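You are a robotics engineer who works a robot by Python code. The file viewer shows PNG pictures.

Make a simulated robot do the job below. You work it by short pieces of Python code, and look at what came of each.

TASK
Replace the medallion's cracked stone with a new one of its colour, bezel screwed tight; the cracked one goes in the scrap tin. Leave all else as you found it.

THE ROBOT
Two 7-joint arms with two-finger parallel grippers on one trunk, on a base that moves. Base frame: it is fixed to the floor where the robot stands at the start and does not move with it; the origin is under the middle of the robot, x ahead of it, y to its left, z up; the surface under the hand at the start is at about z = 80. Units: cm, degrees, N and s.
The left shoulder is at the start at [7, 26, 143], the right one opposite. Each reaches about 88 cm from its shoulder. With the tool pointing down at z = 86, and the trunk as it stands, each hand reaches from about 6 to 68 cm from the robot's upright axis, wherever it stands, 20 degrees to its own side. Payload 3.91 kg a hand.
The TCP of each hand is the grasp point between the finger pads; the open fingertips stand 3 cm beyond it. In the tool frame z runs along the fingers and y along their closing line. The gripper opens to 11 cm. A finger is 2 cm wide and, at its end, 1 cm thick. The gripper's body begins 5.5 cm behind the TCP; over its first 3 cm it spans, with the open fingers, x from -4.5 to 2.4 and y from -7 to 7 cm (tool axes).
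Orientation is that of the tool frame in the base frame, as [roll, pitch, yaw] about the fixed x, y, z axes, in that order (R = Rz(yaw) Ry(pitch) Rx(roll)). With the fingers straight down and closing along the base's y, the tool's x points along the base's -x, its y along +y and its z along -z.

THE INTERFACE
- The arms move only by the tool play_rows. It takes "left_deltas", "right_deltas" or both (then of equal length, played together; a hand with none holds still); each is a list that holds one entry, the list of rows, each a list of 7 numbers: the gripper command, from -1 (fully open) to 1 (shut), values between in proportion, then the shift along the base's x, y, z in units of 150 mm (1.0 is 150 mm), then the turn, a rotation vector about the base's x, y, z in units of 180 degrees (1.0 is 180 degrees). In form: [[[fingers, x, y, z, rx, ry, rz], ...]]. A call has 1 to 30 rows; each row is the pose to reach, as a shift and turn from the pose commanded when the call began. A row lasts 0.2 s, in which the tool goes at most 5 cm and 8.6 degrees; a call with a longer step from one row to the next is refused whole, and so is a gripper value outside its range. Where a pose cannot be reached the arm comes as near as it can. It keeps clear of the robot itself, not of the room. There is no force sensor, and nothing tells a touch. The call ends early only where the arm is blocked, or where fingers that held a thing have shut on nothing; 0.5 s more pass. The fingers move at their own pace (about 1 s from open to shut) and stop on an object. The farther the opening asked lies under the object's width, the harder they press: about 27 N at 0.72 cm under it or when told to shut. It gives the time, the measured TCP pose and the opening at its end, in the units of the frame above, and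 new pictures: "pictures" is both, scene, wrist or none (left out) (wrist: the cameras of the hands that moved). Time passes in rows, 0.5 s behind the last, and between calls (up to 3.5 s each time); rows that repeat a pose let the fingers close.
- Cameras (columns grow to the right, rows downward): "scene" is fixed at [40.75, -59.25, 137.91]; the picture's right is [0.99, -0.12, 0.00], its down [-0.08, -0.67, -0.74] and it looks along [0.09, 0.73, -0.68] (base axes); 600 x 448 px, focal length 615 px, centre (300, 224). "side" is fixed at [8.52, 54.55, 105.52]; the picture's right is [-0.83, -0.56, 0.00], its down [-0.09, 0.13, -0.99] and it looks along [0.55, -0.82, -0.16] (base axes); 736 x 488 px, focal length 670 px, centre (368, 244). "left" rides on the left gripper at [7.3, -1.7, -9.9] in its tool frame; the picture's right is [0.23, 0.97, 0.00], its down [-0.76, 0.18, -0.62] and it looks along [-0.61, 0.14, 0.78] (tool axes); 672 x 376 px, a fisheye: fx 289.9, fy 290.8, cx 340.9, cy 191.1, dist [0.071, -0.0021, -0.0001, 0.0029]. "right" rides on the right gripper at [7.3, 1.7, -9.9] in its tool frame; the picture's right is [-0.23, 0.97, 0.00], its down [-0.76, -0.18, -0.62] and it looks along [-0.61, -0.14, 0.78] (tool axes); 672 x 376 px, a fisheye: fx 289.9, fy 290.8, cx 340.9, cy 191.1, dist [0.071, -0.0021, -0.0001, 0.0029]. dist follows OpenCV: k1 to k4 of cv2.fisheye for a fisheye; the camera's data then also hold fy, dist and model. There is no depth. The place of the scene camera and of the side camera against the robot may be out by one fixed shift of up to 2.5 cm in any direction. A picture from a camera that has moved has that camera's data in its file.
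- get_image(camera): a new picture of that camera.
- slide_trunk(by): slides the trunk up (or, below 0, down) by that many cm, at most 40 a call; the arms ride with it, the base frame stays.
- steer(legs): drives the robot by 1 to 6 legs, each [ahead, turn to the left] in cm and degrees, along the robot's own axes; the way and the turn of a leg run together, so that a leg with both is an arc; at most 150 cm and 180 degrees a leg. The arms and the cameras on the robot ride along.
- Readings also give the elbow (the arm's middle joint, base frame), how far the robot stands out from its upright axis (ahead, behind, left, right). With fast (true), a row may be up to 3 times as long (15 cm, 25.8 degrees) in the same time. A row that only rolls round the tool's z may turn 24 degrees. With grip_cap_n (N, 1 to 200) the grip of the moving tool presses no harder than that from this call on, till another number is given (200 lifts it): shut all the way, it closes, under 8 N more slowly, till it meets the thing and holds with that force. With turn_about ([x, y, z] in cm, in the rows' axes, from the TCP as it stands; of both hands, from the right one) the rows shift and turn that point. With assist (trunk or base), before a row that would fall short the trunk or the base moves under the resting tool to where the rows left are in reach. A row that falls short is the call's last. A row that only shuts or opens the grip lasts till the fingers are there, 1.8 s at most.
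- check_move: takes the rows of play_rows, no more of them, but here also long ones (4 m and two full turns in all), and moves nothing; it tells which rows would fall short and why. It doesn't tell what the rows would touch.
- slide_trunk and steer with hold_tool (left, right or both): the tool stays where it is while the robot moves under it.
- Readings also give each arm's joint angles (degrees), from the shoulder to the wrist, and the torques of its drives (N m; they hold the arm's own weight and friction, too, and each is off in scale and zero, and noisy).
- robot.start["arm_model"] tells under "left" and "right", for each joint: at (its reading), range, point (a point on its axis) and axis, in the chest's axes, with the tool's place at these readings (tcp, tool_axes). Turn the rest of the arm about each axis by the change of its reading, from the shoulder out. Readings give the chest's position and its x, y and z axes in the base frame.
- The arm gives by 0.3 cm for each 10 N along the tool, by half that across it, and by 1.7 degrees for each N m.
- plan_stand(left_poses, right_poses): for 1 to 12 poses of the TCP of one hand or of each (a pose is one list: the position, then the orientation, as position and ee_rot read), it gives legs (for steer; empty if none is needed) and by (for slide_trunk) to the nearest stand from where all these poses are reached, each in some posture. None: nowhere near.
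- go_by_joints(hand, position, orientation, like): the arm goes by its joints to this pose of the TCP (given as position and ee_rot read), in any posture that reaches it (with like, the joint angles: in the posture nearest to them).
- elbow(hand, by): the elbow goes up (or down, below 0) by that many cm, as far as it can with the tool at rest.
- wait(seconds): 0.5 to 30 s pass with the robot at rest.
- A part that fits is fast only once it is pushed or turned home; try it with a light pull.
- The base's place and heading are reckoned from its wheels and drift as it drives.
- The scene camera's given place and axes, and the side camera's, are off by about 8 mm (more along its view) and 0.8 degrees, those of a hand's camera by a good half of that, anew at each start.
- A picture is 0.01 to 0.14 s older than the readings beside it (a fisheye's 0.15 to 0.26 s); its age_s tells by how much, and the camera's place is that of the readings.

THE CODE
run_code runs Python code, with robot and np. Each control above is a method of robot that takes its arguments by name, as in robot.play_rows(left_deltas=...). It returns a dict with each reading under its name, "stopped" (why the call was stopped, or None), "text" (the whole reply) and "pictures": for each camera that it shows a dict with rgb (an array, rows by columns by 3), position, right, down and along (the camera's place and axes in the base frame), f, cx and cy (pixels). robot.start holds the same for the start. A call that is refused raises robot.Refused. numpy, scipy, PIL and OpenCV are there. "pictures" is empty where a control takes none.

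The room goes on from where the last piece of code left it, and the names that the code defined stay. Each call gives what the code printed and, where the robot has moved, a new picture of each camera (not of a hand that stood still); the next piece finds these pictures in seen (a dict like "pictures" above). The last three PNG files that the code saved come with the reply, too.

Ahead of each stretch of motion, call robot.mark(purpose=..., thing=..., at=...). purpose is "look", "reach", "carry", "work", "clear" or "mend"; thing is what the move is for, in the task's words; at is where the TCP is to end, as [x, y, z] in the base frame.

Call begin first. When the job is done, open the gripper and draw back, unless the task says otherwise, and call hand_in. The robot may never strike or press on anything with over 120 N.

Request:
begin()

```text
The code runs in /workdir/runs/start0.
time_s: 0.0
left_position: [61.22, 16.22, 98.49]
left_ee_rot: [-179.8, 0.0, -180.0]
left_width: 11.01
left_joint angles: [34.4, -5.8, -8.6, 68.0, 0.7, -102.8, 9.7]
left_joint torques: [19.33, 1.07, -2.27, 6.03, -0.11, -0.06, -0.06]
left_elbow: [30.87, 21.62, 113.69]
right_position: [48.38, -18.65, 95.79]
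right_ee_rot: [179.9, 0.1, 179.9]
right_width: 11.03
right_joint angles: [13.6, -8.6, 2.8, 95.9, -25.7, -111.2, 23.5]
right_joint torques: [14.25, -2.86, -1.78, 6.12, -0.09, -0.01, 0.04]
right_elbow: [18.91, -20.55, 107.54]
trunk travel left (down, up): [-94.0, 0.0]
robot x, y, heading: [0.18, -0.22, -0.1]
stands out: [65.7, 28.4, 32.3, 32.5]
chest position: [-0.04, -0.05, 142.99]
chest axes: [[1.0, 0.0, -0.0002], [0.0, 1.0, 0.0], [0.0002, 0.0, 1.0]]
at 0 s; pictures: scene, right, left, side
```

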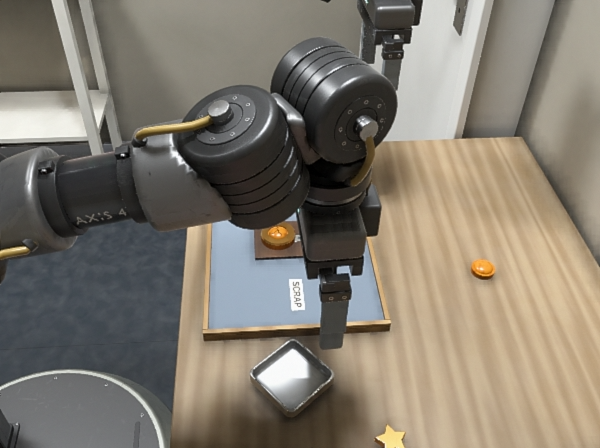

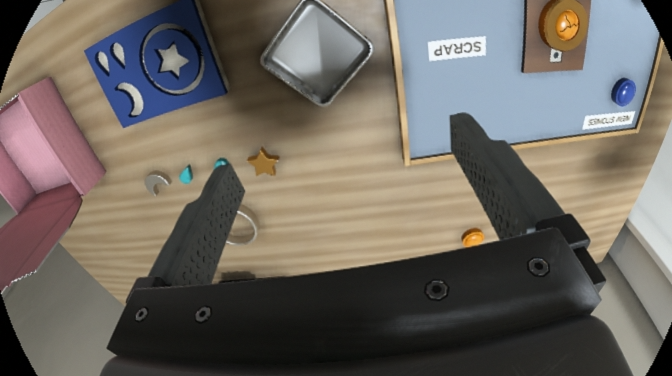

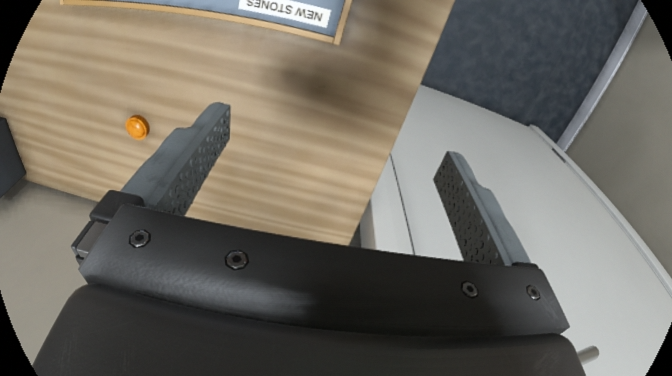

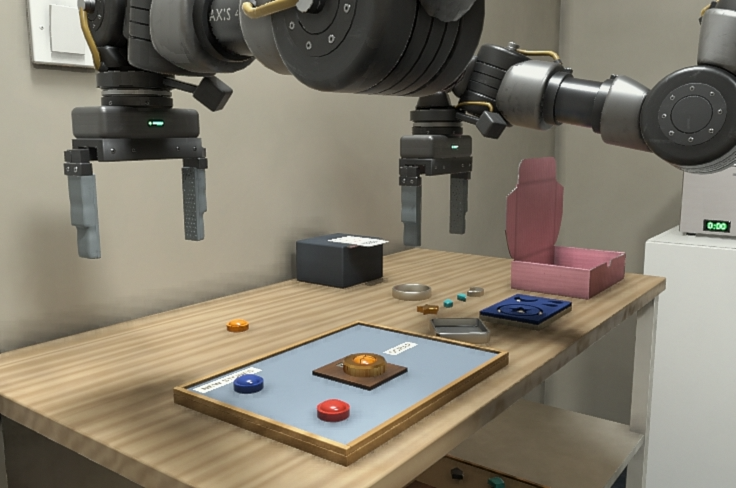

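```python
from PIL import Image
import cv2, json
print(robot.start.keys())
P=robot.start['pictures']
for k,v in P.items():
    print(k,{a:(b if a!='rgb' else b.shape) for a,b in v.items()})
print(robot.start['arm_model'])
def crop(p,box,s,name):
    im=Image.fromarray(p['rgb']).crop(box)
    im=im.resize((im.width*s,im.height*s),Image.BICUBIC); im.save(name)
crop(P['side'],(170,280,530,470),4,'a.png')
crop(P['right'],(420,0,672,260),5,'b.png')
crop(P['scene'],(190,190,520,448),4,'c.png')
```

```text
dict_keys(['stopped', 'text', 'time_s', 'left_position', 'left_ee_rot', 'left_width', 'left_joint angles', 'left_joint torques', 'left_elbow', 'right_position', 'right_ee_rot', 'right_width', 'right_joint angles', 'right_joint torques', 'right_elbow', 'trunk travel left (down, up)', 'robot x, y, heading', 'stands out', 'chest position', 'chest axes', 'pictures', 'arm_model'])
scene {'position': array([ 40.75, -59.25, 137.91]), 'right': array([ 0.9932, -0.1163,  0.    ]), 'down': array([-0.0785, -0.6706, -0.7376]), 'along': array([ 0.0858,  0.7326, -0.6752]), 'f': 615.4, 'cx': 300.0, 'cy': 224.0, 'age_s': 0.032, 'rgb': (448, 600, 3)}
right {'position': array([ 40.99, -16.91, 105.62]), 'right': array([2.256e-01, 9.742e-01, 6.000e-04]), 'down': array([ 0.7616, -0.1767,  0.6236]), 'along': array([ 0.6076, -0.1403, -0.7817]), 'f': 289.9, 'cx': 340.9, 'cy': 191.1, 'fy': 290.8, 'dist': array([ 0.071 , -0.0021, -0.0001,  0.0029]), 'model': 'fisheye', 'age_s': 0.201, 'rgb': (376, 672, 3)}
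left {'position': array([ 53.88,  14.54, 108.49]), 'right': array([-0.2277,  0.9737, -0.001 ]), 'down': array([0.762 , 0.1789, 0.6223]), 'along': array([ 0.6061,  0.141 , -0.7827]), 'f': 289.9, 'cx': 340.9, 'cy': 191.1, 'fy': 290.8, 'dist': array([ 0.071 , -0.0021, -0.0001,  0.0029]), 'model': 'fisheye', 'age_s': 0.183, 'rgb': (376, 672, 3)}
side {'position': array([  8.52,  54.55, 105.52]), 'right': array([-0.8289, -0.5594,  0.    ]), 'down': array([-0.0897,  0.1329, -0.9871]), 'along': array([ 0.5521, -0.8182, -0.1604]), 'f': 670.4, 'cx': 368.0, 'cy': 244.0, 'age_s': 0.044, 'rgb': (488, 736, 3)}
{'left': {'at': [34.38, -5.8, -8.6, 67.98, 0.66, -102.77, 9.71], 'range': [[-66.0, 170.0], [-23.0, 147.0], [-147.0, 147.0], [2.0, 144.0], [-84.0, 84.0], [-115.0, 115.0], [-172.0, 172.0]], 'point': [[6.98, 18.78, 0.01], [6.98, 26.02, 0.01], [13.36, 24.87, -9.31], [30.74, 21.73, -29.29], [53.68, 17.53, -27.17], [61.13, 16.25, -25.45], [61.13, 16.25, -30.95]], 'axis': [[0.0, -1.0, 0.0], [0.8252, 0.0, 0.5648], [-0.5619, 0.1011, 0.821], [-0.1799, -0.9837, -0.002], [-0.2182, 0.0379, 0.9752], [-0.1688, -0.9856, 0.0005], [-0.0003, 0.0006, 1.0]], 'slides': [False, False, False, False, False, False, False], 'tcp': [61.14, 16.24, -44.45], 'tool_axes': [[-1.0, 0.0001, -0.0003], [0.0001, 1.0, -0.0006], [0.0003, -0.0006, -1.0]]}, 'right': {'at': [13.64, -8.63, 2.76, 95.94, -25.68, -111.25, 23.47], 'range': [[-66.0, 170.0], [-23.0, 147.0], [-147.0, 147.0], [2.0, 144.0], [-84.0, 84.0], [-115.0, 115.0], [-172.0, 172.0]], 'point': [[6.98, -18.78, 0.01], [6.98, -26.01, 0.01], [9.63, -24.31, -10.9], [18.82, -20.48, -35.64], [41.74, -21.5, -30.94], [48.36, -18.62, -28.13], [48.37, -18.62, -33.63]], 'axis': [[0.0, -1.0, 0.0], [-0.9717, 0.0, -0.236], [0.2333, 0.1501, -0.9607], [-0.0115, -0.9875, -0.157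], [0.3327, 0.1443, -0.9319], [0.3982, -0.9173, 0.0001], [0.0002, 0.0, -1.0]], 'slides': [False, False, False, False, False, False, False], 'tcp': [48.37, -18.62, -47.13], 'tool_axes': [[-1.0, 0.0, -0.0002], [0.0, 1.0, 0.0], [0.0002, 0.0, -1.0]]}}
at 0 s; pictures: a.png, b.png, c.png
```

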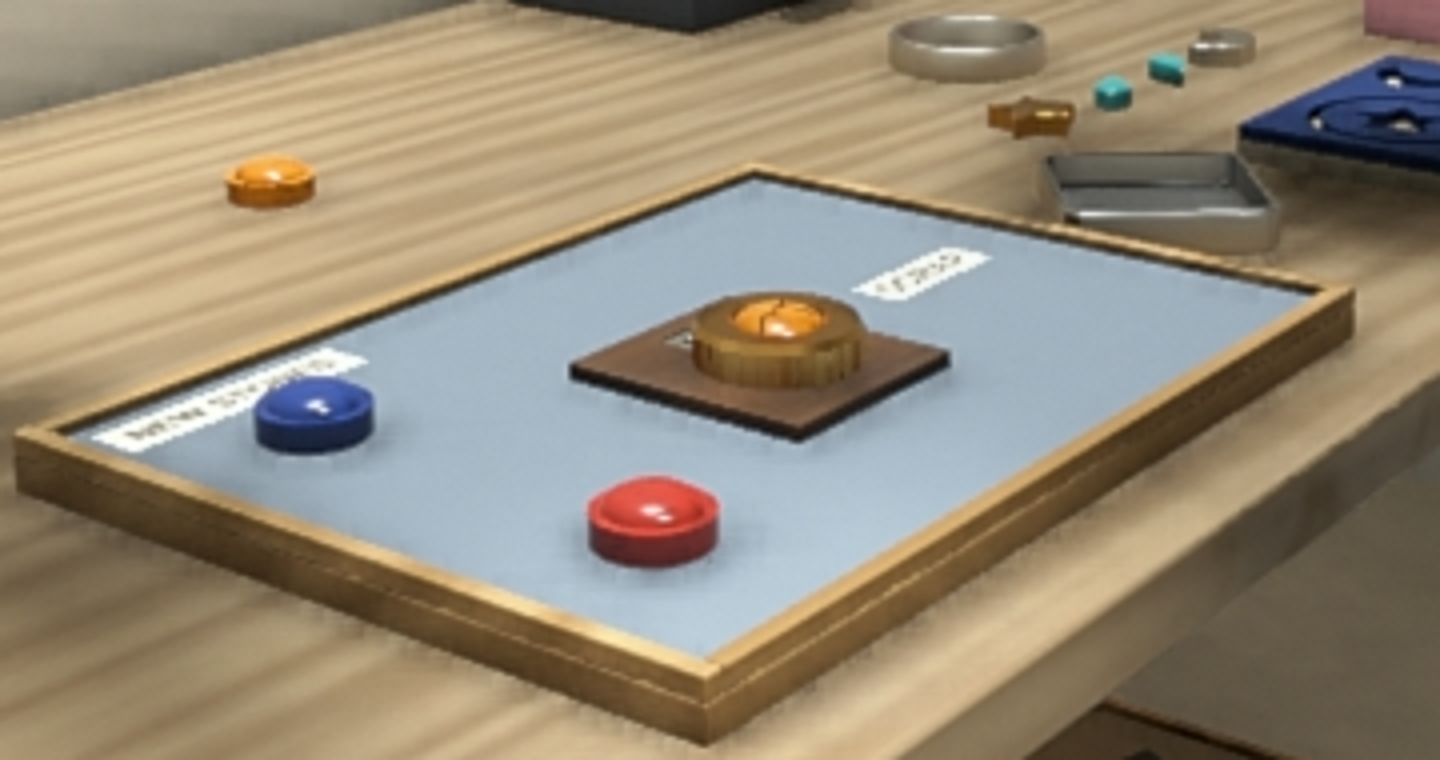

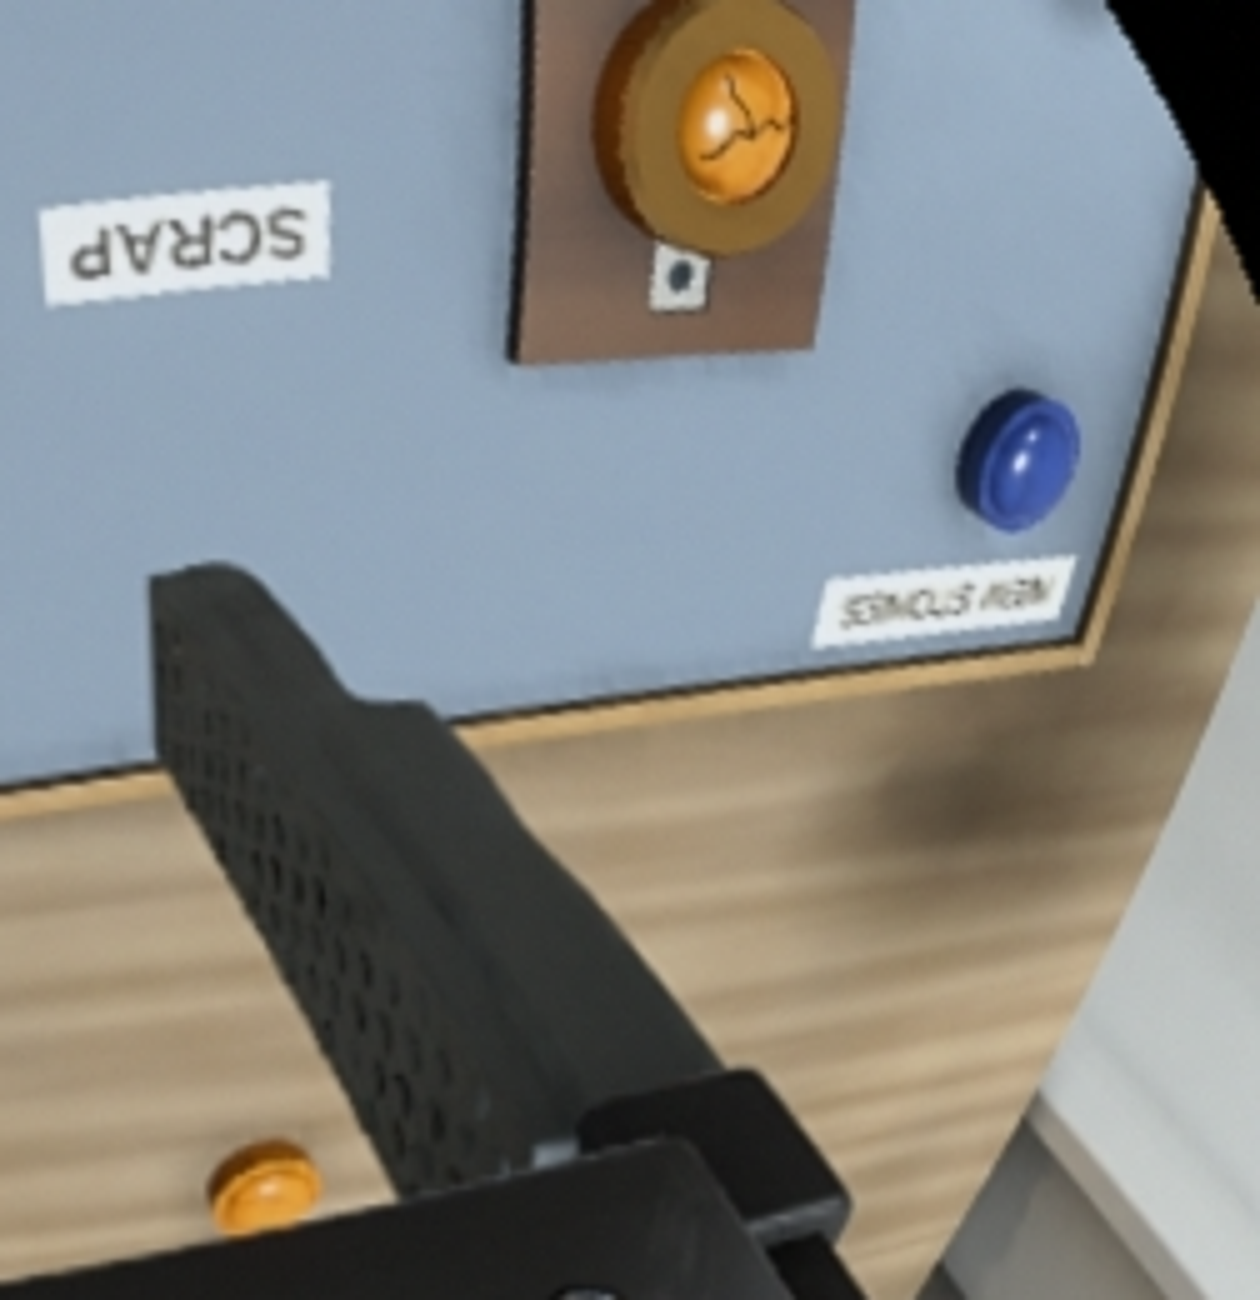

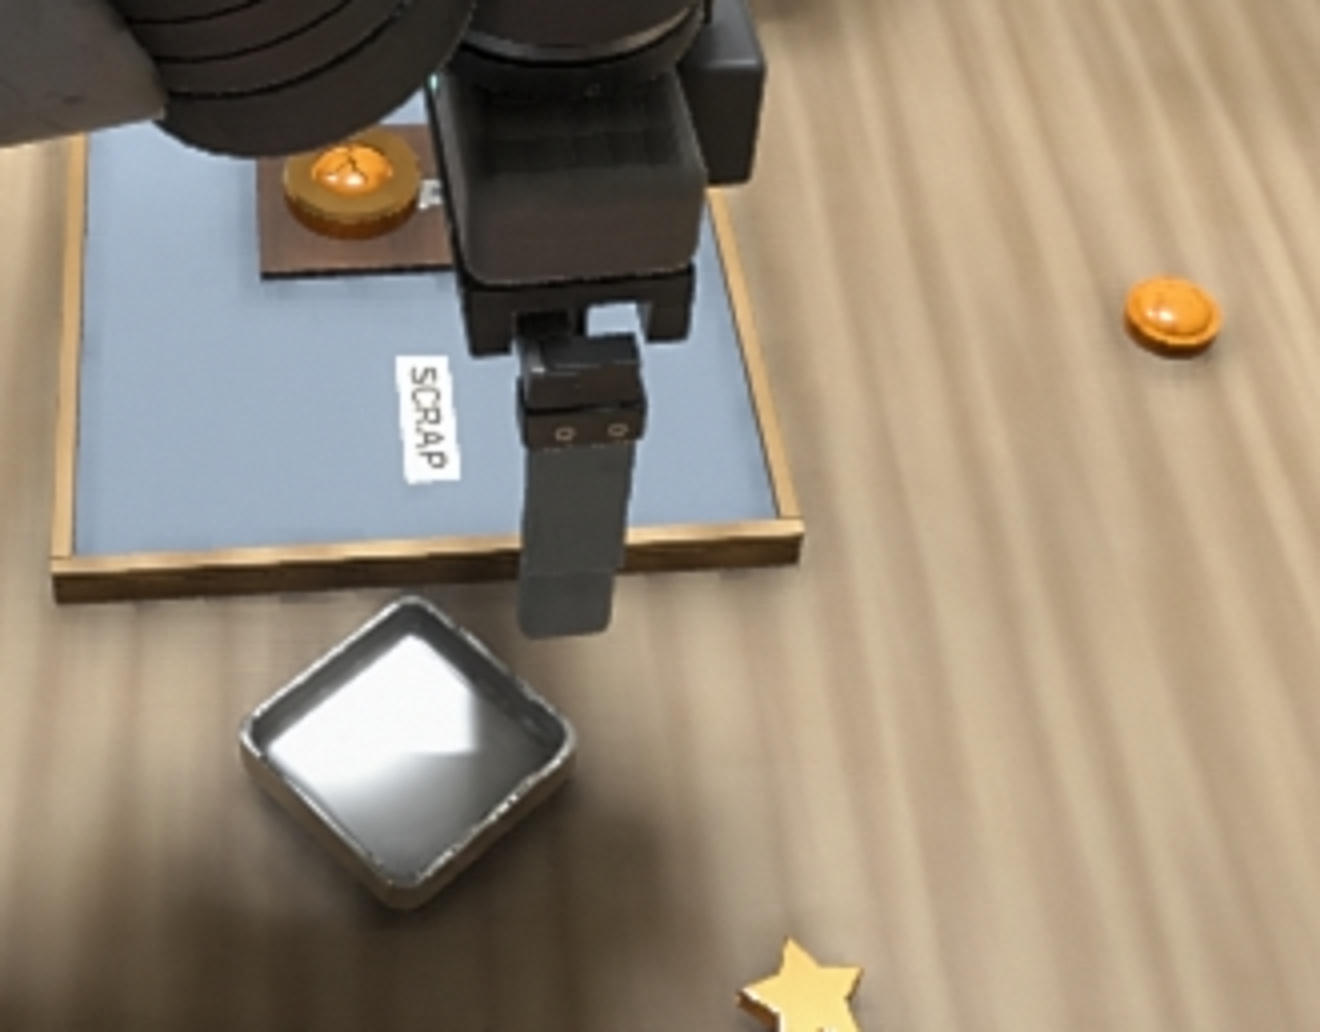

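```python
from scipy.spatial.transform import Rotation as Ro
from scipy.optimize import least_squares
np.set_printoptions(precision=2,suppress=True,linewidth=150)
def axes(p): return np.array([p['right'],p['down'],p['along']],float)
def ray(p,u,v):
    x=(u-p['cx'])/p['f']; y=(v-p['cy'])/p.get('fy',p['f'])
    if p.get('model')=='fisheye':
        td=np.hypot(x,y); k=p['dist']; t=td
        for _ in range(30):
            t=td/(1+k[0]*t**2+k[1]*t**4+k[2]*t**6+k[3]*t**8)
        d=np.array([np.sin(t)*x/max(td,1e-9),np.sin(t)*y/max(td,1e-9),np.cos(t)])
    else:
        d=np.array([x,y,1.]); d/=np.linalg.norm(d)
    return np.array(p['position'],float), d@axes(p)
def proj(p,X):
    X=np.atleast_2d(X); c=(X-np.array(p['position']))@axes(p).T
    if p.get('model')=='fisheye':
        r=np.hypot(c[:,0],c[:,1]); t=np.arctan2(r,c[:,2]); k=p['dist']
        td=t*(1+k[0]*t**2+k[1]*t**4+k[2]*t**6+k[3]*t**8)
        return np.c_[p['cx']+p['f']*td*c[:,0]/r,p['cy']+p['fy']*td*c[:,1]/r]
    return np.c_[p['cx']+p['f']*c[:,0]/c[:,2],p['cy']+p['f']*c[:,1]/c[:,2]]
def onz(p,u,v,z):
    o,d=ray(p,u,v); return o+d*(z-o[2])/d[2]
def tri(obs):
    A=np.zeros((3,3));b=np.zeros(3);rs=[]
    for p,u,v in obs:
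        o,d=ray(p,u,v);M=np.eye(3)-np.outer(d,d);A+=M;b+=M@o;rs.append((o,M))
    X=np.linalg.solve(A,b)
    return X,np.array([np.linalg.norm(M@(X-o)) for o,M in rs])
sc,si,rc,lc=P['scene'],P['side'],P['right'],P['left']
def S(u,v): return (si,170+u/4,280+v/4)
def Rr(u,v): return (rc,420+u/5,v/5)
def C(u,v): return (sc,190+u/4,190+v/4)
print('bezel top',tri([S(779,320),Rr(737,124),C(351,172)]))
print('new stone',tri([S(271,178),Rr(268,1195),C(1173,310),(lc,136,127)]))
print('new stone hands',tri([Rr(268,1195),(lc,136,127)]))
print('blue',tri([S(314,405),Rr(1026,463)]))
print('tray corner far right',tri([S(752,165),(rc,405,165),C(803,521)]))
print('tray corner far left',tri([S(16,430),Rr(1094,662),(lc,339,43.5)]))
print('tray corner near right',tri([S(1354,287),C(52,560)]))
print('block corner',tri([S(570,366),Rr(815,347)]), tri([S(950,351),C(261,272)]))
for z in (80,81,82,83):
    print(z,'bez',onz(*Rr(737,124),z),onz(*C(351,172),z),onz(*S(779,320),z),'tin',onz(rc,316,51,z),onz(*C(408,742),z))
crop(lc,(90,0,370,170),5,'a.png')
crop(si,(305,340,415,400),12,'b.png')
crop(rc,(510,0,610,85),12,'c.png')
```

```text
bezel top (array([45.23,  0.48, 82.8 ]), array([0.21, 0.87, 1.05]))
new stone (array([71.14, -6.7 , 80.74]), array([0.42, 1.12, 1.15, 0.44]))
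new stone hands (array([71.18, -5.99, 81.56]), array([0.21, 0.21]))
blue (array([52.48, 10.32, 82.54]), array([0.39, 0.39]))
tray corner far right (array([ 57.05, -14.82,  81.51]), array([0.13, 0.92, 0.84]))
tray corner far left (array([58.07, 15.09, 82.27]), array([0.72, 0.35, 0.43]))
tray corner near right (array([ 35.34, -14.3 ,  81.47]), array([0.56, 0.56]))
block corner (array([49.73,  4.08, 82.17]), array([0.4, 0.4])) (array([41.97, -3.3 , 81.42]), array([0.57, 0.57]))
80 bez [46.29  3.75 80.  ] [44.86  2.12 80.  ] [50.17 -6.51 80.  ] tin [ 45.52 -20.13  80.  ] [ 44.37 -20.79  80.  ]
81 bez [46.08  2.94 81.  ] [44.79  1.06 81.  ] [48.54 -4.12 81.  ] tin [ 45.35 -20.01  81.  ] [ 44.31 -21.45  81.  ]
82 bez [45.87  2.13 82.  ] [44.72  0.   82.  ] [46.91 -1.73 82.  ] tin [ 45.17 -19.88  82.  ] [ 44.25 -22.12  82.  ]
83 bez [45.67  1.33 83.  ] [44.65 -1.06 83.  ] [45.28  0.66 83.  ] tin [ 44.99 -19.76  83.  ] [ 44.18 -22.78  83.  ]
at 0 s; pictures: a.png, b.png, c.png
```

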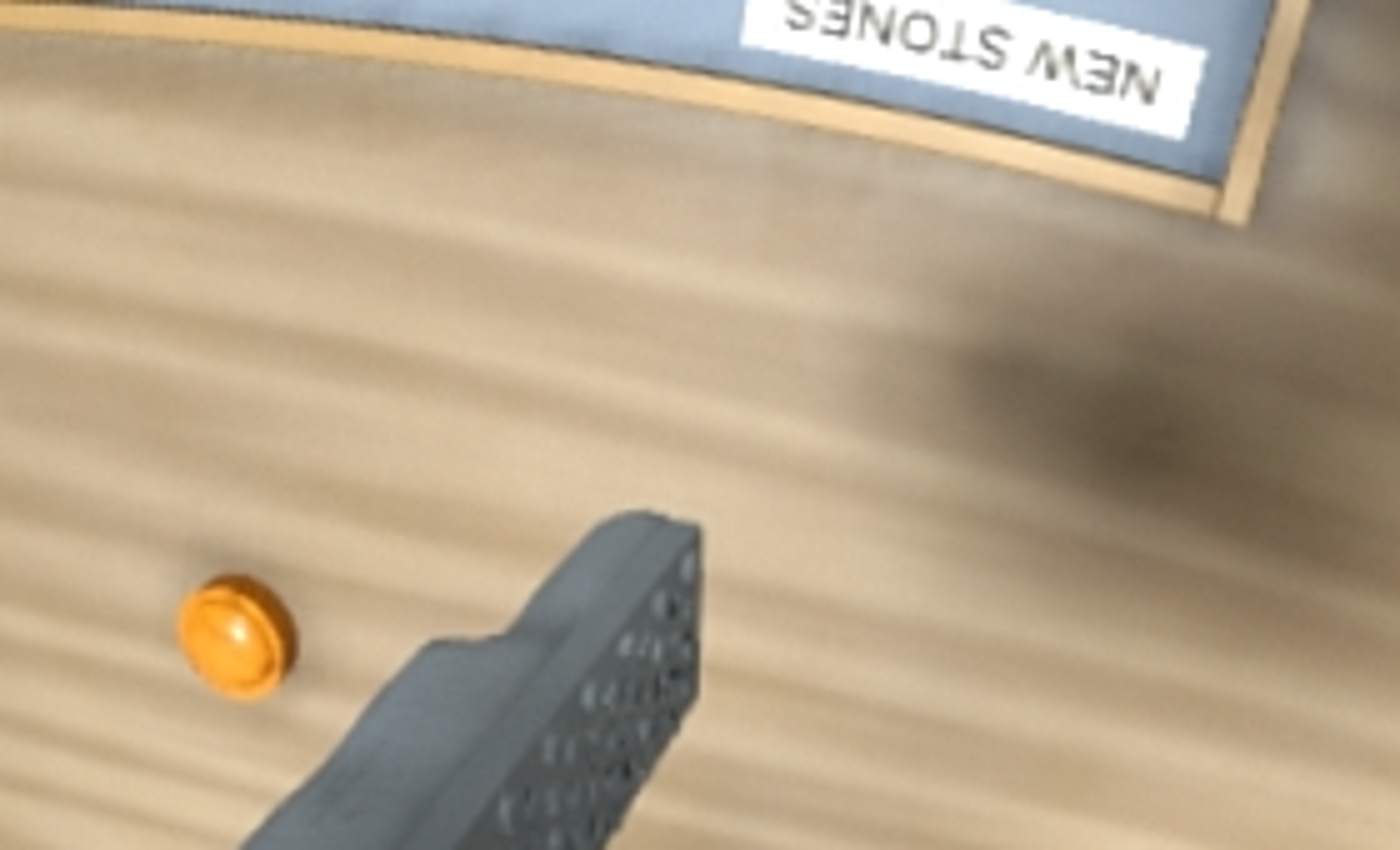

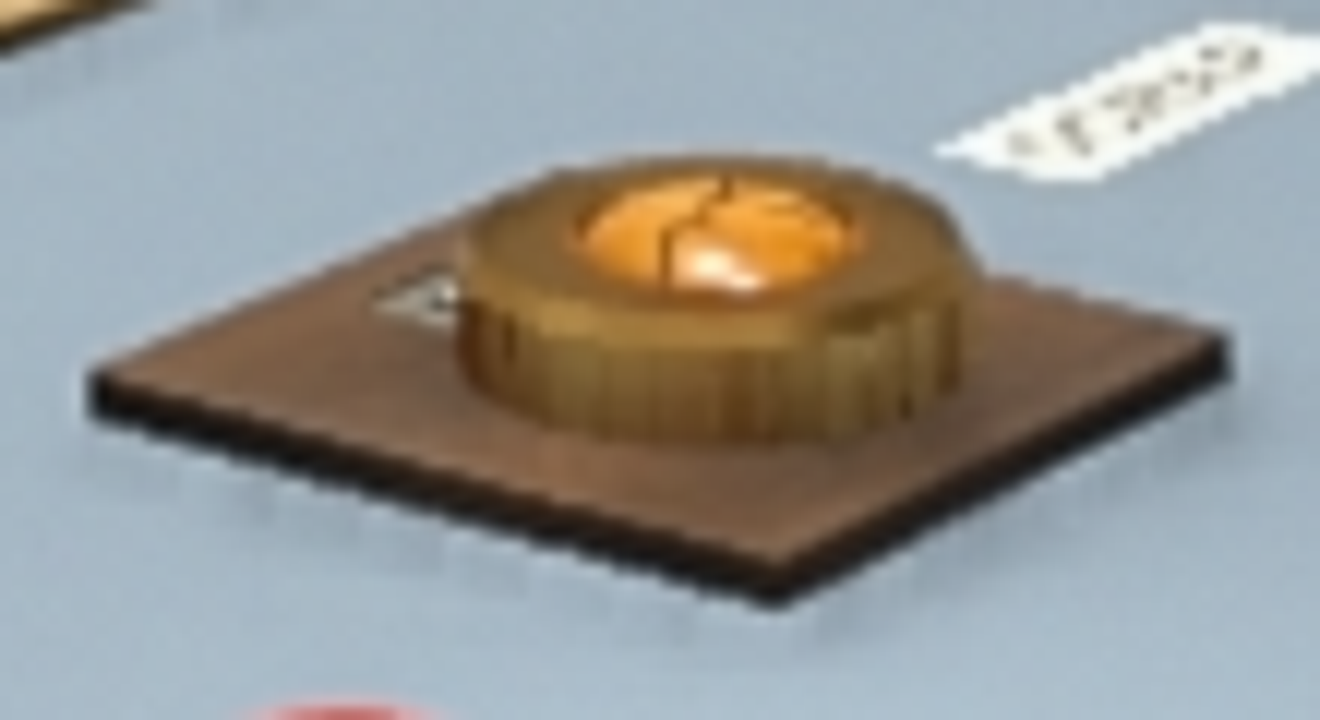

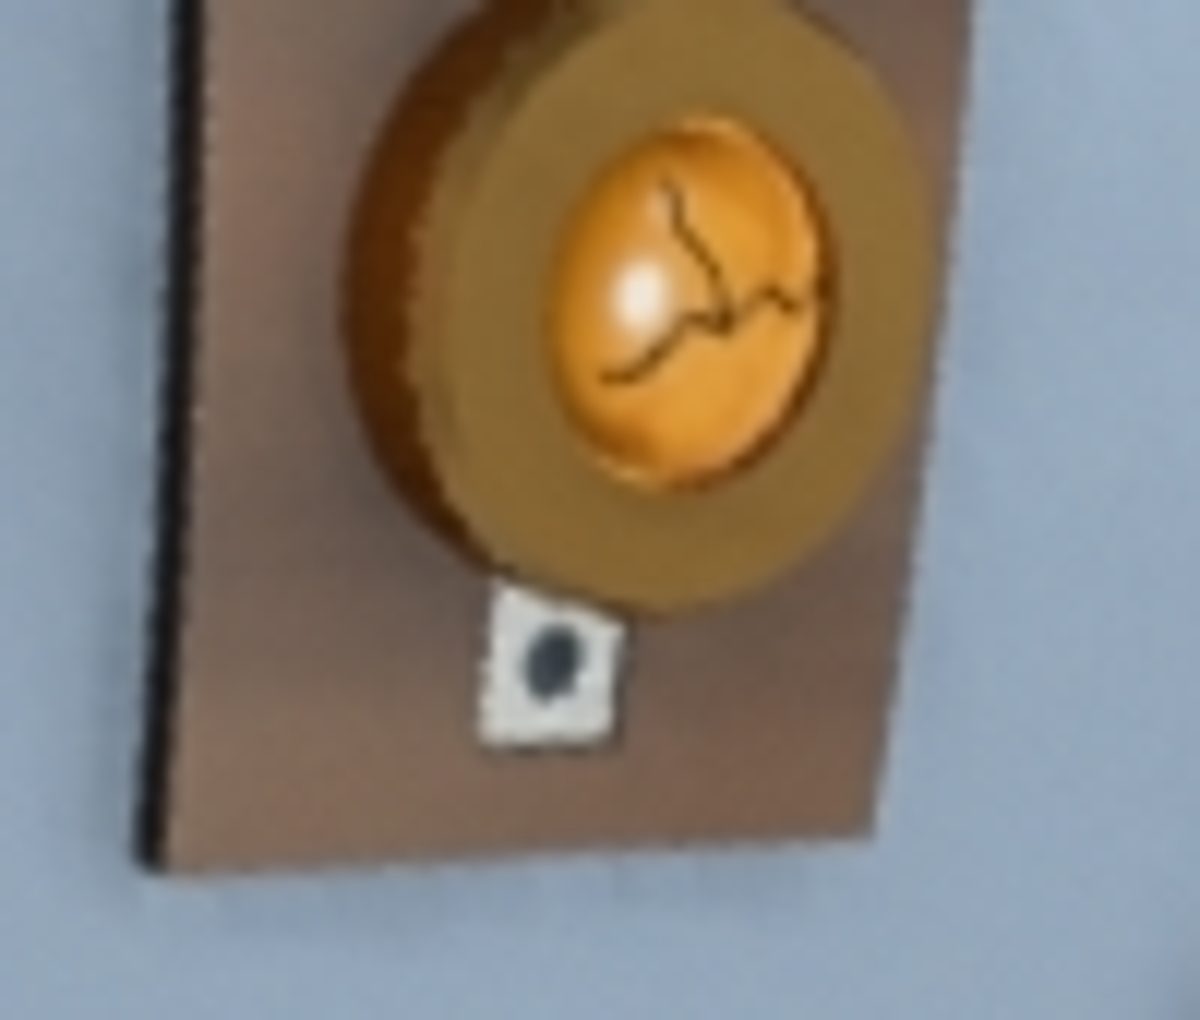

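```python
from PIL import ImageDraw
def Rt(e): return Ro.from_euler('xyz',e,degrees=True).as_matrix()
def fingerpts(st,h):
    R=Rt(st[h+'_ee_rot']);t=np.array(st[h+'_position']);w=st[h+'_width']/2
    L=[]
    for s in(-1,1):
        for (x,y) in((-1,0),(1,0),(1,1),(-1,1)):
            L.append([x,s*(w+y),3])
    return np.array(L)@R.T+t
def view(p,box,s,name=None,pts=None,polys=None,grid=0):
    im=Image.fromarray(np.asarray(p['rgb']).astype(np.uint8)).crop(box)
    im=im.resize((im.width*s,im.height*s),Image.BICUBIC);d=ImageDraw.Draw(im)
    f=lambda uv:[((u-box[0])*s,(v-box[1])*s) for u,v in uv]
    if pts is not None:
        for u,v in f(proj(p,pts)): d.ellipse((u-2,v-2,u+2,v+2),fill=(255,0,0))
    for q in (polys or []):
        uv=f(proj(p,q)); d.line(uv+[uv[0]],fill=(0,255,0),width=1)
    if name: im.save(name)
    return im
def cat(ims,name):
    W=sum(i.width for i in ims);H=max(i.height for i in ims);o=Image.new('RGB',(W,H));x=0
    for i in ims:o.paste(i,(x,0));x+=i.width
    o.save(name)
st0=robot.start
fl,fr=fingerpts(st0,'left'),fingerpts(st0,'right')
cat([view(si,(60,190,220,280),6,polys=[fl[:4],fl[4:]]),view(si,(385,180,485,270),6,polys=[fr[:4],fr[4:]])],'a.png')
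cat([view(lc,(170,85,260,175),8,polys=[fl[:4]]),view(lc,(415,135,505,225),8,polys=[fl[4:]])],'b.png')
cat([view(rc,(180,140,270,230),8,polys=[fr[:4]]),view(rc,(425,95,515,185),8,polys=[fr[4:]])],'c.png')
print(proj(sc,fr),proj(sc,fl))
print(robot.plan_stand(right_poses=[[71.2,-6,83.2,180,0,180],[45.5,1,84.5,180,0,180],[45,-20,85,180,0,180]],left_poses=[[45.5,1,84.5,180,0,180],[45.5,1,84.5,180,0,90],[45.5,1,84.5,180,0,-90]])['text'])
```

```text
[[348.51 322.16]
 [327.1  324.16]
 [328.72 332.85]
 [350.39 330.8 ]
 [330.52 239.78]
 [311.73 241.31]
 [310.53 234.81]
 [329.1  233.31]] [[399.32  93.55]
 [384.53  94.46]
 [386.19  98.37]
 [401.1   97.45]
 [381.59  54.91]
 [368.11  55.66]
 [366.77  52.48]
 [380.14  51.74]]
legs: [[0.0, 15.0]]
by: -50.0
at 0 s; pictures: scene, side, a.png, b.png, c.png
```

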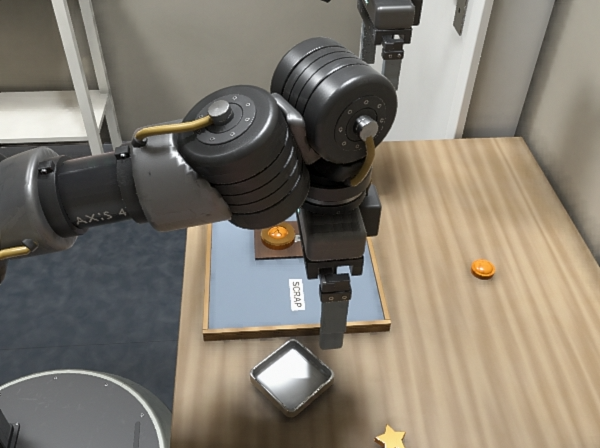

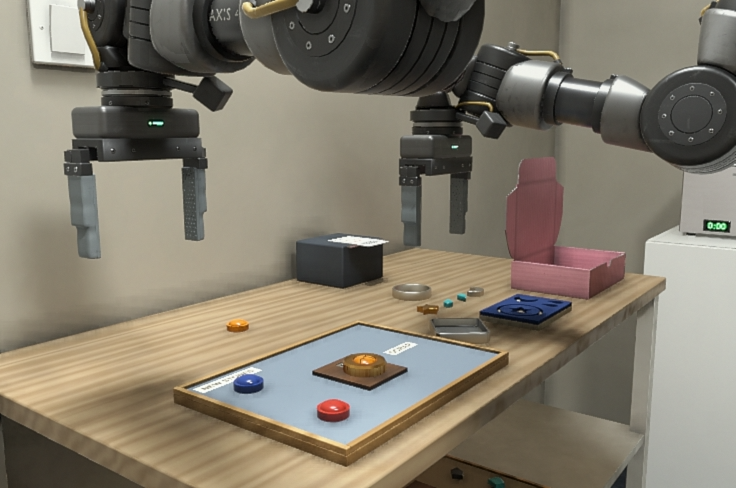

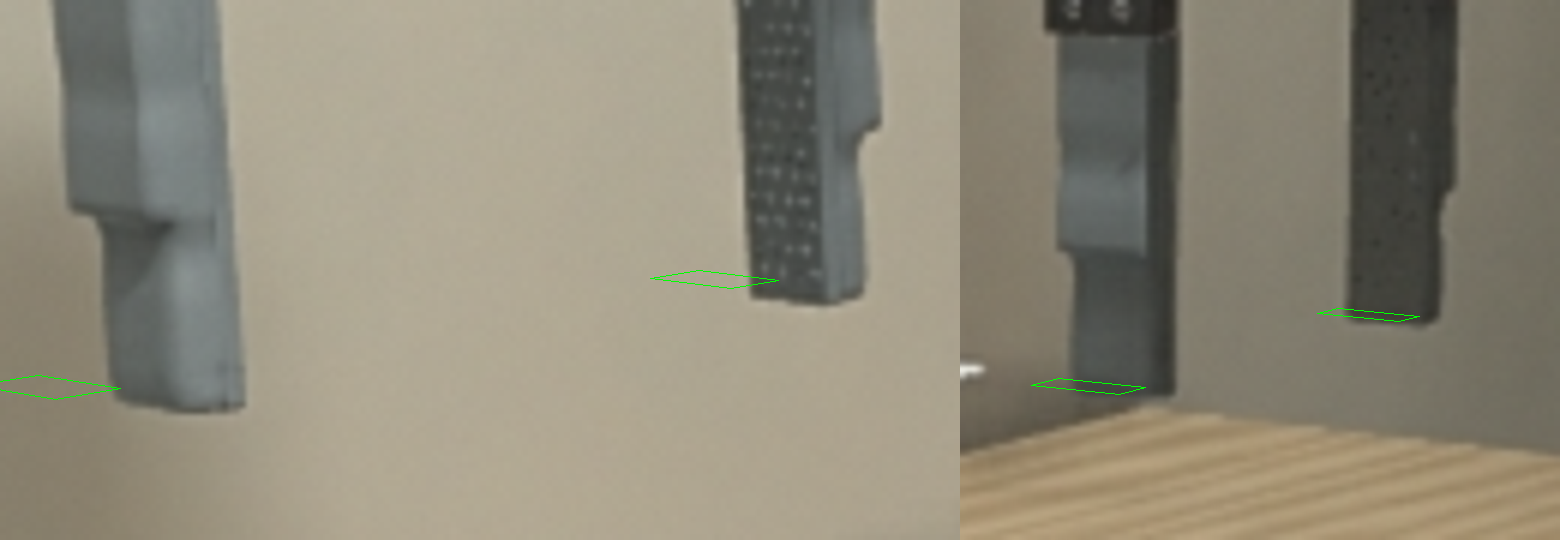

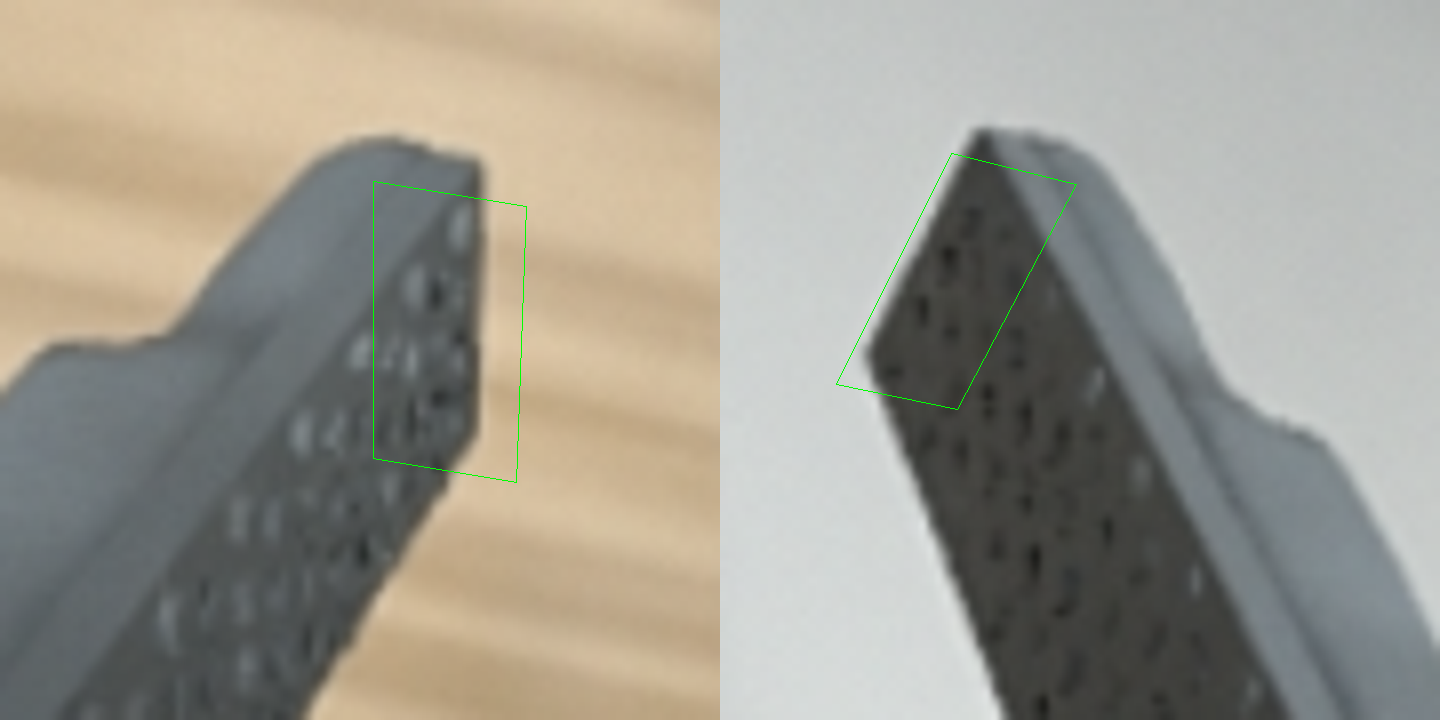

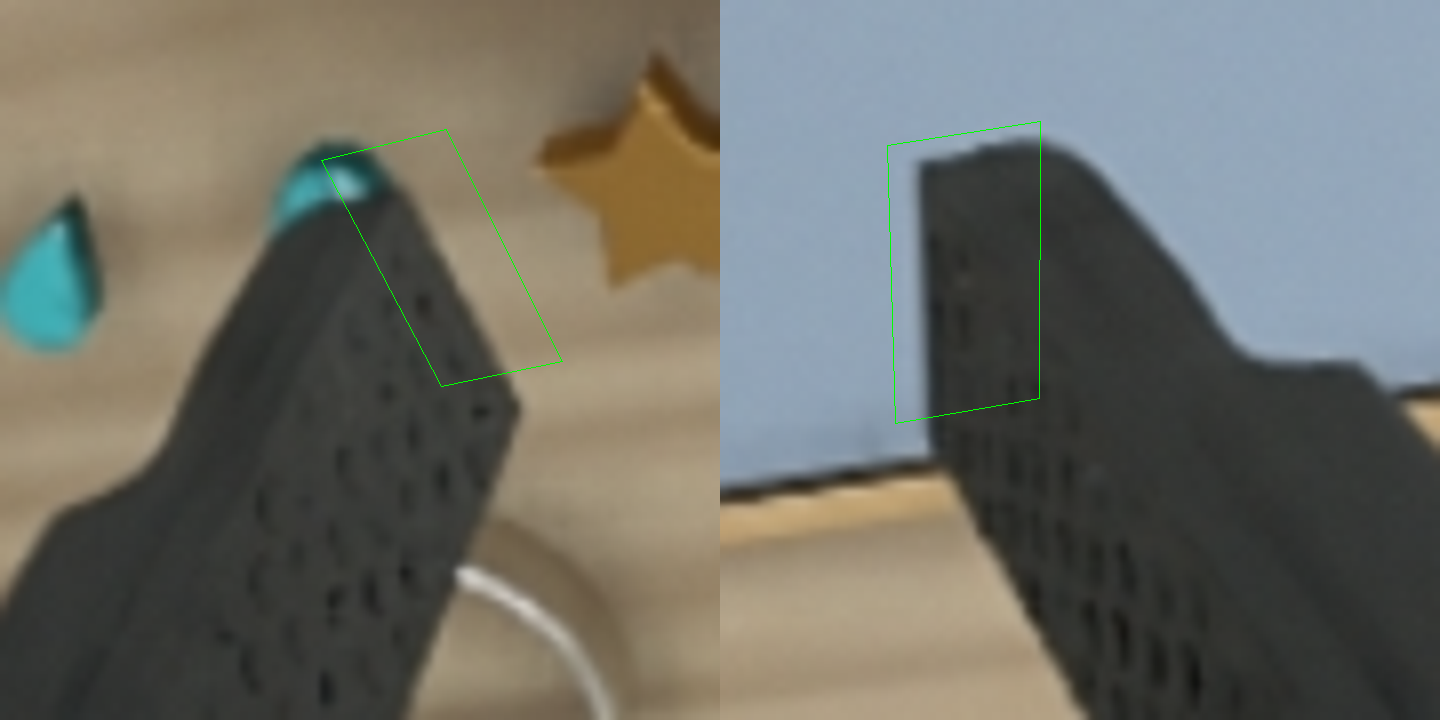

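```python
AM=robot.start['arm_model']
def fk(h,q):
    m=AM[h];R=np.eye(3);t=np.zeros(3);pts=[]
    for i in range(7):
        p=np.array(m['point'][i]);a=np.array(m['axis'][i]);a=a/np.linalg.norm(a)
        pts.append(R@p+t)
        Ri=Ro.from_rotvec(a*np.radians(q[i]-m['at'][i])).as_matrix()
        t=t+R@(p-Ri@p);R=R@Ri
    return R@np.array(m['tcp'])+t,R@np.array(m['tool_axes']).T,np.array(pts)
def ik(h,X,R,stand,q0=None):
    x,y,hd,dz=stand;Rb=Ro.from_euler('z',hd,degrees=True).as_matrix();o=np.array([x,y,143+dz])
    Xc=Rb.T@(np.array(X)-o);Rc=Rb.T@R;m=AM[h];q0=np.array(m['at'] if q0 is None else q0,float);rg=np.array(m['range'])
    def f(q):
        t,r,_=fk(h,q);return np.r_[t-Xc,Ro.from_matrix(r@Rc.T).as_rotvec()*30,(q-q0)*0.001]
    s=least_squares(f,np.clip(q0,rg[:,0]+3,rg[:,1]-3),bounds=(rg[:,0]+2,rg[:,1]-2))
    return s.x,np.linalg.norm(s.fun[:6]),Rb@fk(h,s.x)[2][3]+o
D=lambda yaw:Rt([180,0,180+yaw])
for stand in [(0,0,0,0),(0,0,0,-25),(0,0,0,-32),(0,0,15,-12),(6,0,0,-15),(10,0,0,-8),(12,0,0,-5),(15,0,0,0)]:
    print(stand)
    for h,X in (('right',[71.2,-6,83.3]),('right',[45.5,1,85]),('right',[45,-20,85]),('left',[45.5,1,84.5]),('left',[45.5,22,92])):
        q,e,el=ik(h,X,D(0),stand);print('  ',h,X,q.round(0),round(e,2),el)
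for z in (20,30,40): print(z,onz(sc,168,440,z),onz(sc,50,371,z))
print(onz(sc,172,440,80),onz(sc,186,230,80))
print(robot.plan_stand(right_poses=[[71.2,-6,83.2,180,0,180],[45.5,1,84.5,180,0,180],[45,-20,85,180,0,180]],left_poses=[[45.5,1,84.5,180,0,180]])['text'])
print(robot.plan_stand(right_poses=[[71.2,-6,83.2,180,0,180]])['text'])
print(robot.check_move(right_deltas=[[[0,22.8/15,12.6/15,-12.5/15,0,0,0]]])['text'])
```

```text
(0, 0, 0, 0)
   right [71.2, -6, 83.3] [ 52. -14. -11.  10.   0. -56.  17.] 8.47 [ 37.66 -16.45 122.78]
   right [45.5, 1, 85] [ 18. -11. -32.  66.  -9. -87.  43.] 0.0 [ 20.74 -17.12 108.76]
   right [45, -20, 85] [  7.  -1.  -3.  85. -24. -92.  27.] 0.0 [ 14.83 -24.92 105.88]
   left [45.5, 1, 84.5] [ 16. -11. -33.  68.  10. -87.  24.] 0.0 [ 19.43  17.16 108.26]
   left [45.5, 22, 92] [   7.   -1.   -6.   98.   -0. -105.    6.] 0.0 [ 14.96  25.13 105.9 ]
(0, 0, 0, -25)
   right [71.2, -6, 83.3] [ 70. -16.  -6.  13.  -2. -84.  19.] 0.01 [ 42.12 -15.19 108.52]
   right [45.5, 1, 85] [  21.  -14.  -32.   96.   -0. -113.   35.] 7.33 [ 22.58 -15.07  85.17]
   right [45, -20, 85] [   9.   -1.   -9.  117.    0. -113.    9.] 9.69 [ 15.85 -24.62  81.12]
   left [45.5, 1, 84.5] [  20.  -12.  -31.   99.   -0. -113.   33.] 7.4 [21.82 16.37 84.42]
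   left [45.5, 22, 92] [  11.   -1.   -6.  122.   -0. -113.    6.] 14.43 [17.11 24.94 81.44]
(0, 0, 0, -32)
   right [71.2, -6, 83.3] [  68.  -15.   -4.   32.  -10. -100.   25.] 0.0 [ 41.8  -15.69  99.94]
   right [45.5, 1, 85] [  24.  -16.  -32.   99.    0. -113.   35.] 11.94 [ 24.07 -14.03  79.29]
   right [45, -20, 85] [  10.   -2.   -9.  122.    0. -113.    9.] 14.48 [ 16.74 -24.49  74.35]
   left [45.5, 1, 84.5] [  22.  -14.  -30.  102.   -0. -113.   33.] 12.06 [23.2  15.48 78.34]
   left [45.5, 22, 92] [  14.   -1.   -6.  125.   -0. -113.    6.] 19.13 [18.88 24.74 74.98]
(0, 0, 15, -12)
   right [71.2, -6, 83.3] [ 47.  -0.  -1.  40. -11. -86.  26.] 0.0 [ 42.12 -15.56 107.32]
   right [45.5, 1, 85] [  11.   -4.  -22.  102.   -0. -113.   37.] 0.17 [ 21.82 -16.95  94.52]
   right [45, -20, 85] [  -2.   -0.    9.  117.   -0. -113.    6.] 1.19 [ 15.23 -23.13  93.08]
   left [45.5, 1, 84.5] [  22.  -20.  -42.   73.    4. -103.   27.] 0.0 [18.71 16.36 99.71]
   left [45.5, 22, 92] [  20.   -8.  -20.   96.   -0. -113.    6.] 3.66 [16.55 25.14 96.88]
(6, 0, 0, -15)
   right [71.2, -6, 83.3] [ 48. -13. -12.  40. -11. -89.  28.] 0.0 [ 42.29 -16.71 105.74]
   right [45.5, 1, 85] [  11.   -9.  -39.  100.   -0. -113.   40.] 1.86 [ 22.72 -17.92  92.21]
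   right [45, -20, 85] [  -1.    0.  -11.  119.    0. -113.   11.] 3.28 [ 15.29 -25.59  90.11]
   left [45.5, 1, 84.5] [  10.   -8.  -37.  103.   -0. -113.   38.] 1.79 [21.98 19.09 91.78]
   left [45.5, 22, 92] [  -2.    0.   -7.  126.   -0. -113.    7.] 8.18 [14.99 25.73 90.1 ]
(10, 0, 0, -8)
   right [71.2, -6, 83.3] [ 40. -12. -16.  42. -10. -84.  29.] 0.0 [ 43.02 -17.28 108.8 ]
   right [45.5, 1, 85] [   3.  -10.  -33.   97.  -23. -107.   56.] 0.0 [ 21.81 -17.59  98.3 ]
   right [45, -20, 85] [  -7.   -9.    4.  115.  -28. -109.   21.] 0.0 [ 15.23 -20.05  97.55]
   left [45.5, 1, 84.5] [   6.   -3.  -43.  100.    5. -106.   39.] 0.0 [22.91 21.6  97.77]
   left [45.5, 22, 92] [  -7.    1.   -8.  125.   -0. -113.    8.] 3.3 [15.3  26.23 97.08]
(12, 0, 0, -5)
   right [71.2, -6, 83.3] [ 37. -12. -17.  42.  -9. -81.  30.] 0.0 [ 43.49 -17.52 110.29]
   right [45.5, 1, 85] [   2.   -7.  -37.   95.  -21. -102.   58.] 0.0 [ 22.84 -19.52 100.8 ]
   right [45, -20, 85] [ -11.   -7.    2.  113.  -29. -103.   25.] 0.0 [ 14.84 -21.61 100.52]
   left [45.5, 1, 84.5] [   3.   -2.  -46.   98.    7. -101.   39.] 0.0 [ 23.43  22.67 100.45]
   left [45.5, 22, 92] [  -9.    1.   -8.  124.   -0. -113.    9.] 1.11 [ 15.81  26.47 100.18]
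(15, 0, 0, 0)
   right [71.2, -6, 83.3] [ 33. -11. -20.  39.  -6. -74.  29.] 0.0 [ 44.74 -17.55 113.82]
   right [45.5, 1, 85] [  1.  -2. -45.  91. -13. -93.  59.] 0.0 [ 25.05 -22.21 105.36]
   right [45, -20, 85] [-15.  -0.  -4. 108. -27. -93.  31.] 0.0 [ 15.1  -25.62 105.67]
   left [45.5, 1, 84.5] [  1.   0. -50.  92.  12. -93.  38.] 0.0 [ 24.43  23.66 105.2 ]
   left [45.5, 22, 92] [ -15.    3.   -9.  121.    0. -106.   10.] 0.0 [ 15.28  27.18 105.66]
20 [21.21  6.66 20.  ] [-5.84 26.57 20.  ]
30 [22.87  1.07 30.  ] [-1.89 19.29 30.  ]
40 [24.53 -4.52 40.  ] [ 2.06 12.01 40.  ]
[ 31.55 -26.92  80.  ] [32.35  4.19 80.  ]
legs: [[0.0, 15.0]]
by: -50.0
legs: [[0.0, 30.0]]
by: -30.0
right hand would fall short: row 1 (row 1: the arm is stretched; short by 9.7 cm and 0.0 degrees; the last pose is in reach with the trunk moved by -25.0 cm; with assist the robot looks for a place from which the rows are in reach)
at 0 s; pictures: scene, side
```

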